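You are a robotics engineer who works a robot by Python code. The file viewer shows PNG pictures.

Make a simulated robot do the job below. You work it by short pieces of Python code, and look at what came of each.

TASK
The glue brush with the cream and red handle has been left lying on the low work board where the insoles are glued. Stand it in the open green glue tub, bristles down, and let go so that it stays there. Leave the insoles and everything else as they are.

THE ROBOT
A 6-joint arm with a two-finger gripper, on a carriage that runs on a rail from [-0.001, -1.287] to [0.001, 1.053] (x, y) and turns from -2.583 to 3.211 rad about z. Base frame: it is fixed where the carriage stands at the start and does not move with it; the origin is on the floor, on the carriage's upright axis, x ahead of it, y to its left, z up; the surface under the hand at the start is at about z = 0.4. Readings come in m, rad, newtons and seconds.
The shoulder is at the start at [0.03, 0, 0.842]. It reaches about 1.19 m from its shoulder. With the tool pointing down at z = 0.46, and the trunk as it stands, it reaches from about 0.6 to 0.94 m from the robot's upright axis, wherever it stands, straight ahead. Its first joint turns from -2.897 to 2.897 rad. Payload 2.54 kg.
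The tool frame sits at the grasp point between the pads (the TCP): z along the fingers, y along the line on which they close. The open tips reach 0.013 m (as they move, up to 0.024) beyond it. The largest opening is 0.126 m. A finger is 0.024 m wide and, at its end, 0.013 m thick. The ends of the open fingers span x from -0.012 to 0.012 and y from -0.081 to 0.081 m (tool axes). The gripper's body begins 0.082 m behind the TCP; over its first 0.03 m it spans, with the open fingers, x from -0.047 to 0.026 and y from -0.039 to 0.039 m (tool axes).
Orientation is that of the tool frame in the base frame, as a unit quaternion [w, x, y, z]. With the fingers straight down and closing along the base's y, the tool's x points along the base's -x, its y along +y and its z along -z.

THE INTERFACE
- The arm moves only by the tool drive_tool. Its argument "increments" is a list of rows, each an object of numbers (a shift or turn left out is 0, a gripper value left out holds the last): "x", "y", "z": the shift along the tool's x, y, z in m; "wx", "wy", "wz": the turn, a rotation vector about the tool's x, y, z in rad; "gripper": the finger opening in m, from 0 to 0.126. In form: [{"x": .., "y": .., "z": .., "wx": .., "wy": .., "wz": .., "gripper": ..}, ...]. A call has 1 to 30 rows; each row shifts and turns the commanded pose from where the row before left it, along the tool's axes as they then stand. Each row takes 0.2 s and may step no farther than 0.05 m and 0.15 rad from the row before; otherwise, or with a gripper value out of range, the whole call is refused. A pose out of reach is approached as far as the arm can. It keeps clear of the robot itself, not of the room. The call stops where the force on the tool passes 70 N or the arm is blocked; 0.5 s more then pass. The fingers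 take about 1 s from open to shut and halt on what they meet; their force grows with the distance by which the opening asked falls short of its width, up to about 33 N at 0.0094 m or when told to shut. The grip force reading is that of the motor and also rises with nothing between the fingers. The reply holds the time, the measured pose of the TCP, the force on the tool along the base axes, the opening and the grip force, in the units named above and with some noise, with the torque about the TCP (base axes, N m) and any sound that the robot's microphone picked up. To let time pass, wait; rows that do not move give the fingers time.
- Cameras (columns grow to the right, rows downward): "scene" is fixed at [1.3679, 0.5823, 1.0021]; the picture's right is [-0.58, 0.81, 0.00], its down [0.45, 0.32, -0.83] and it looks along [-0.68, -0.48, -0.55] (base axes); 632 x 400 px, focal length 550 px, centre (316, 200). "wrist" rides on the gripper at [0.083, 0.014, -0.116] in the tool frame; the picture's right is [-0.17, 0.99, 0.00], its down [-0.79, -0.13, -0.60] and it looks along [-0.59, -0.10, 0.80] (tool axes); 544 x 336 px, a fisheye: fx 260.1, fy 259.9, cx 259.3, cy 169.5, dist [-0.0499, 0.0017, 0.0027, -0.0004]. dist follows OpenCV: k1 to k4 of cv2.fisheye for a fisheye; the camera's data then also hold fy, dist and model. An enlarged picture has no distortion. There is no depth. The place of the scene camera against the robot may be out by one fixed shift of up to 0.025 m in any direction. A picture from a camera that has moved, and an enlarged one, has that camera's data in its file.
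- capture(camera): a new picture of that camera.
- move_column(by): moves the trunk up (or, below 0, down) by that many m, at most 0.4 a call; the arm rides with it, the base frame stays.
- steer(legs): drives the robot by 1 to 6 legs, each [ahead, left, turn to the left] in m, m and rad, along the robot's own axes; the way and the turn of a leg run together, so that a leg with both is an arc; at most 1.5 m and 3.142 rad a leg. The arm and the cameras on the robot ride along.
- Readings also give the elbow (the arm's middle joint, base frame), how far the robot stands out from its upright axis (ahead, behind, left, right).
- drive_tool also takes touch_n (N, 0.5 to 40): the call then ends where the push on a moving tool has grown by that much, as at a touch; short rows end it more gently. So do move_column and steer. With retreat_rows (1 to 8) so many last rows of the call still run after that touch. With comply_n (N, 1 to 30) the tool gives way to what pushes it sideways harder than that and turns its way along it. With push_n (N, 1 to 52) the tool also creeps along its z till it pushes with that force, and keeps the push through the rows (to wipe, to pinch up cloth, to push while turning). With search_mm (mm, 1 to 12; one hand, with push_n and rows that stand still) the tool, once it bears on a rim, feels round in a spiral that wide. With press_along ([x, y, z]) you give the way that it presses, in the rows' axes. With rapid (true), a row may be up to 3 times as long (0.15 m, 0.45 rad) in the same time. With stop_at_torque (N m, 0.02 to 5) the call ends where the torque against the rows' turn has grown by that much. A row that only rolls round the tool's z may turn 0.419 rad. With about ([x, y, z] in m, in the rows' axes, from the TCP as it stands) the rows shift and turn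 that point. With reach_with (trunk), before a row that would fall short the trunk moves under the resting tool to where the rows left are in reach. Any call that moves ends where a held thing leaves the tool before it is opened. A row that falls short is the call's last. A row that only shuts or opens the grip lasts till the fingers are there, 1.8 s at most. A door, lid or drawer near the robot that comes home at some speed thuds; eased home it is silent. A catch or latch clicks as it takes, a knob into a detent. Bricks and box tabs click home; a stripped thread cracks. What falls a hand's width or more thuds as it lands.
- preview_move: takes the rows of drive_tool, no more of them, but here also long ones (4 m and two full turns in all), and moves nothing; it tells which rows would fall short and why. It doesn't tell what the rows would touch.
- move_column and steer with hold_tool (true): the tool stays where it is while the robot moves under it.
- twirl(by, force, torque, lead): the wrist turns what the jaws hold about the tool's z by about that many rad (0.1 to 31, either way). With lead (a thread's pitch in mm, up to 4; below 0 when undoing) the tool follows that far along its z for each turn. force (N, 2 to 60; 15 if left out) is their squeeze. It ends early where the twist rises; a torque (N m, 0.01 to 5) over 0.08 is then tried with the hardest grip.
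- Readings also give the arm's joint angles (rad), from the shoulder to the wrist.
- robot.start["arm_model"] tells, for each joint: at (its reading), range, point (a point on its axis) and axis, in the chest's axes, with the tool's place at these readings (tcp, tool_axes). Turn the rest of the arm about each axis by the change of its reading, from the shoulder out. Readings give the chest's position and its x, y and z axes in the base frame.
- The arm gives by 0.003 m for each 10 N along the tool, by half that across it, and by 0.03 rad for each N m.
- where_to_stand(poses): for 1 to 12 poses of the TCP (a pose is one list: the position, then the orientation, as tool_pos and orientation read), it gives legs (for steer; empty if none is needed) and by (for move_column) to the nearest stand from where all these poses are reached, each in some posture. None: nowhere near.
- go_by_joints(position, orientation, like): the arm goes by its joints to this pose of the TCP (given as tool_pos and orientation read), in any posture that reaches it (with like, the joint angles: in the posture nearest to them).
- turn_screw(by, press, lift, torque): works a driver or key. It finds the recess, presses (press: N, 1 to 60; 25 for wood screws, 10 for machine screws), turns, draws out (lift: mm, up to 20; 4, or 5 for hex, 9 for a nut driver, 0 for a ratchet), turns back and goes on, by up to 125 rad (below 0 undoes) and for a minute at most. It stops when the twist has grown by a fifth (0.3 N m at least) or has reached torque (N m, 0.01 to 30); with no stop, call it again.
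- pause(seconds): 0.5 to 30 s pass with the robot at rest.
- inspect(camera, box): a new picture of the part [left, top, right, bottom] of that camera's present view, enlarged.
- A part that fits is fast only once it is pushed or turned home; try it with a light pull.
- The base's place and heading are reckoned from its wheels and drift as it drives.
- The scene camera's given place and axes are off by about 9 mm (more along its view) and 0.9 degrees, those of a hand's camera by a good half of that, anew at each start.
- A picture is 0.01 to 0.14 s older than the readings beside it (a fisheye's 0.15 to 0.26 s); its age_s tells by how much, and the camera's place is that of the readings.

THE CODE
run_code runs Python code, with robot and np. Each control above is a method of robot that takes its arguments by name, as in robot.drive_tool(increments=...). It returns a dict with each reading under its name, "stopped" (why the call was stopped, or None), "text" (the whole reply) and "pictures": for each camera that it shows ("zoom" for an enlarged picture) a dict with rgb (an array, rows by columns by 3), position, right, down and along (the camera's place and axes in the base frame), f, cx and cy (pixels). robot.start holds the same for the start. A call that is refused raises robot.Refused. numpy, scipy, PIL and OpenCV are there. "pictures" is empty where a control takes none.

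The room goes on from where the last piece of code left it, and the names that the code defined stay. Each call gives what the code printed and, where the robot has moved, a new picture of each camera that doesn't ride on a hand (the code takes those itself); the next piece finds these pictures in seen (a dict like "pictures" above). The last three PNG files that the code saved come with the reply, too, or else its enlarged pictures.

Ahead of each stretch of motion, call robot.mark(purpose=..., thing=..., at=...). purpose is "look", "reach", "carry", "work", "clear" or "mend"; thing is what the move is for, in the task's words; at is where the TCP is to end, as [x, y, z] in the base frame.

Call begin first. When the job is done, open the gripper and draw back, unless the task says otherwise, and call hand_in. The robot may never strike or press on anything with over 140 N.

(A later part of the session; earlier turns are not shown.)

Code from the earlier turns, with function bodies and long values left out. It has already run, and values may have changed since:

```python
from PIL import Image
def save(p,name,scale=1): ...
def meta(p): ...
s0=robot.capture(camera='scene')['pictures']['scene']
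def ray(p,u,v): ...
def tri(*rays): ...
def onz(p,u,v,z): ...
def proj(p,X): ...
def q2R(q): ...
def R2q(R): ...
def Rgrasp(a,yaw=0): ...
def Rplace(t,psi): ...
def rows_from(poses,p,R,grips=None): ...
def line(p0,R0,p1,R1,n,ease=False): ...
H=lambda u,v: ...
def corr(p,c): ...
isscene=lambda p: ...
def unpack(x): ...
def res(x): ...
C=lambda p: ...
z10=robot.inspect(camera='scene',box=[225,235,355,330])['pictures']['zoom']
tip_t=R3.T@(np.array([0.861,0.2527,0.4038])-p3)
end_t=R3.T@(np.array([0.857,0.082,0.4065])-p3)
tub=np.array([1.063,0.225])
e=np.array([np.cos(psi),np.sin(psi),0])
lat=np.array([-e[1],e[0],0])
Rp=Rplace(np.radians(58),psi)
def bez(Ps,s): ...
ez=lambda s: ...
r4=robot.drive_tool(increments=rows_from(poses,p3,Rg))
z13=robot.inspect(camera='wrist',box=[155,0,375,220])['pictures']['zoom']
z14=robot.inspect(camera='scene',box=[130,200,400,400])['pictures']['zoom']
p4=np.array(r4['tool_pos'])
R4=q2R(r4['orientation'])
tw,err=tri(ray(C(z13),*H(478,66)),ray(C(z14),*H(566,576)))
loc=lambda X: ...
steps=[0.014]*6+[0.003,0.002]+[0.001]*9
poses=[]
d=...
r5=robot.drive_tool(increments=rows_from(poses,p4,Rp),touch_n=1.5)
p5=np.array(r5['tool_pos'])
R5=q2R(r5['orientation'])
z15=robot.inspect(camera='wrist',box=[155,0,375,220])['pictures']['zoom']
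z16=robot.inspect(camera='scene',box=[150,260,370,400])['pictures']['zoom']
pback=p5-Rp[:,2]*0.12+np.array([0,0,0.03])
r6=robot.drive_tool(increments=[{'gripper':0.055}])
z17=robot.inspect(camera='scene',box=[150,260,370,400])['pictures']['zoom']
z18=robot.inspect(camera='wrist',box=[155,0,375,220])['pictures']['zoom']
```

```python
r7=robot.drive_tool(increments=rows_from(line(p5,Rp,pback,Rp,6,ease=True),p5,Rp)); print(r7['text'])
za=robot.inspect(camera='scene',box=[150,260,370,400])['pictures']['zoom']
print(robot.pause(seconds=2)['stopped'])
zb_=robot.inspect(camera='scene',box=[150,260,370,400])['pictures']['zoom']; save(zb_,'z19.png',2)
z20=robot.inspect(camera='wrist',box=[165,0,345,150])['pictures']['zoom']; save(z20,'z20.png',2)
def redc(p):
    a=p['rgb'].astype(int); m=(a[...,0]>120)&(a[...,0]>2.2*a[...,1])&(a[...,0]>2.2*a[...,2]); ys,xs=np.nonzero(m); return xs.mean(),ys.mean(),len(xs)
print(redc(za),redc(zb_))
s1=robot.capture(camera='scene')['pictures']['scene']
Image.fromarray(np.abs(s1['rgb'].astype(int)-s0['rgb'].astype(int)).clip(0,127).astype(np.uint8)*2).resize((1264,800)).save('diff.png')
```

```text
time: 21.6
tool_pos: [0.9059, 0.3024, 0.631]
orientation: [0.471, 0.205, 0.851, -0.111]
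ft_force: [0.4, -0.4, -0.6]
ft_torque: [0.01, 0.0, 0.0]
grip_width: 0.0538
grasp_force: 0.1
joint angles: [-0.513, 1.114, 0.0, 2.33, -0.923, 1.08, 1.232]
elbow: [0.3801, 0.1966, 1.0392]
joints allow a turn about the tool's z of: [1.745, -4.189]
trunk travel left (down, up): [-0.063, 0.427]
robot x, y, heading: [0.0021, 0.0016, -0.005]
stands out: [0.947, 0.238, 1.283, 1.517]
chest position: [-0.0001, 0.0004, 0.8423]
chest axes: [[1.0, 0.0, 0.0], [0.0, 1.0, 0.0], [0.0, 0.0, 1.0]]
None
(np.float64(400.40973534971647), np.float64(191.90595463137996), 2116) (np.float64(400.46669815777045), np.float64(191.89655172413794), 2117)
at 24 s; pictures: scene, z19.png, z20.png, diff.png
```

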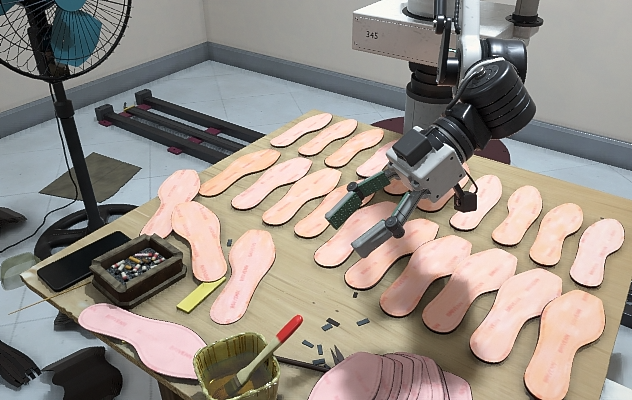

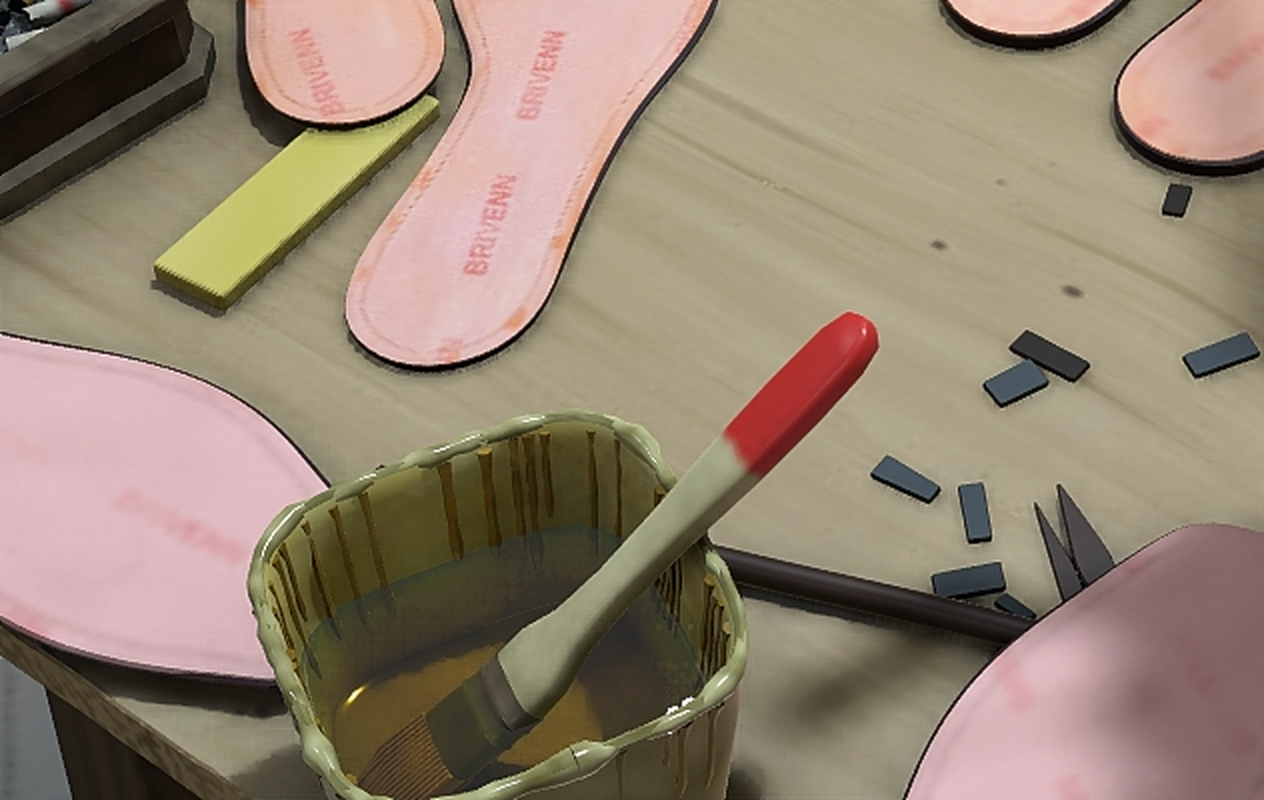

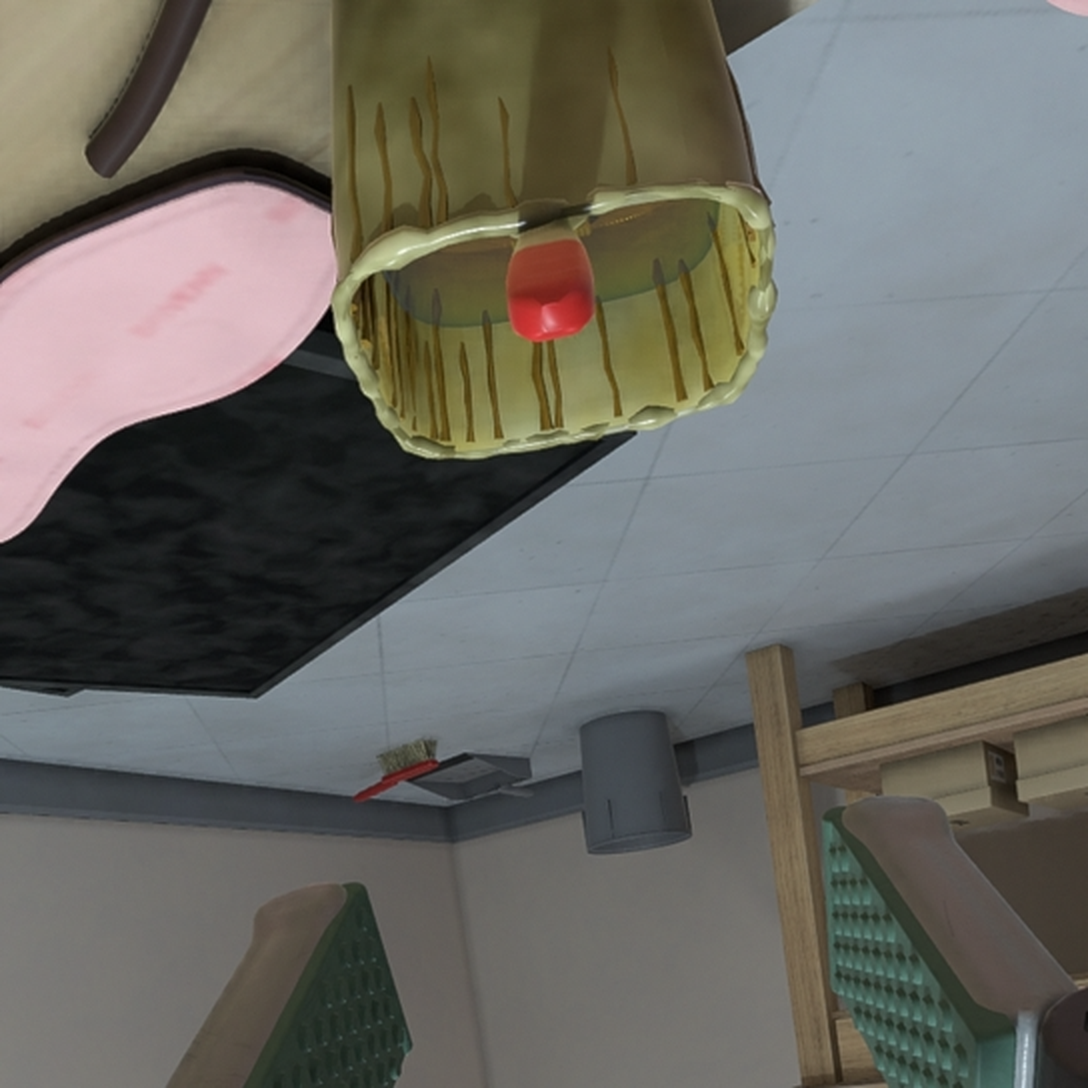

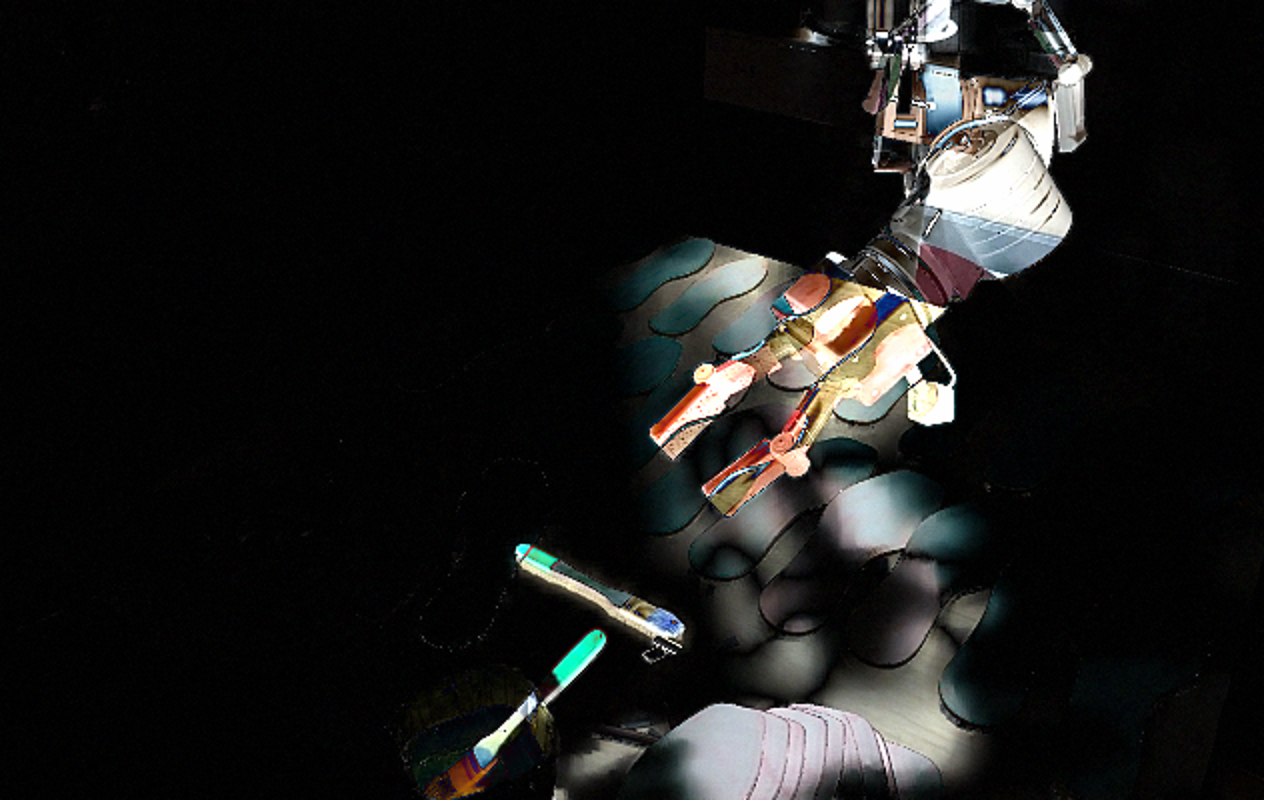

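```python
E,err=tri(ray(C(zb_),*H(864,325)),ray(C(z18),*H(530,662)),ray(C(z20),*H(552,320)));print(E,err,loc(E))
print('lean from upright',np.degrees(np.arccos((E[2]-0.403)/0.171)))
print('blue scrap',onz(C(zb_),*H(1015,382),0.4007)-onz(C(z10),*H(949,764),0.4007))
print('black scrap',onz(C(zb_),*H(1050,355),0.4007)-onz(C(z10),*H(1000,730),0.4007))
```

```text
[0.9798 0.2679 0.5144] [0.0023, 0.0045, 0.0032] (-0.0936, 0.0004)
lean from upright 49.326720022470255
blue scrap [0.0025 0.0005 0.    ]
black scrap [ 0.0012 -0.0002  0.    ]
at 24 s; pictures: none, as the robot has not moved
```

Request:
hand_in()

```text
Handed in.
```

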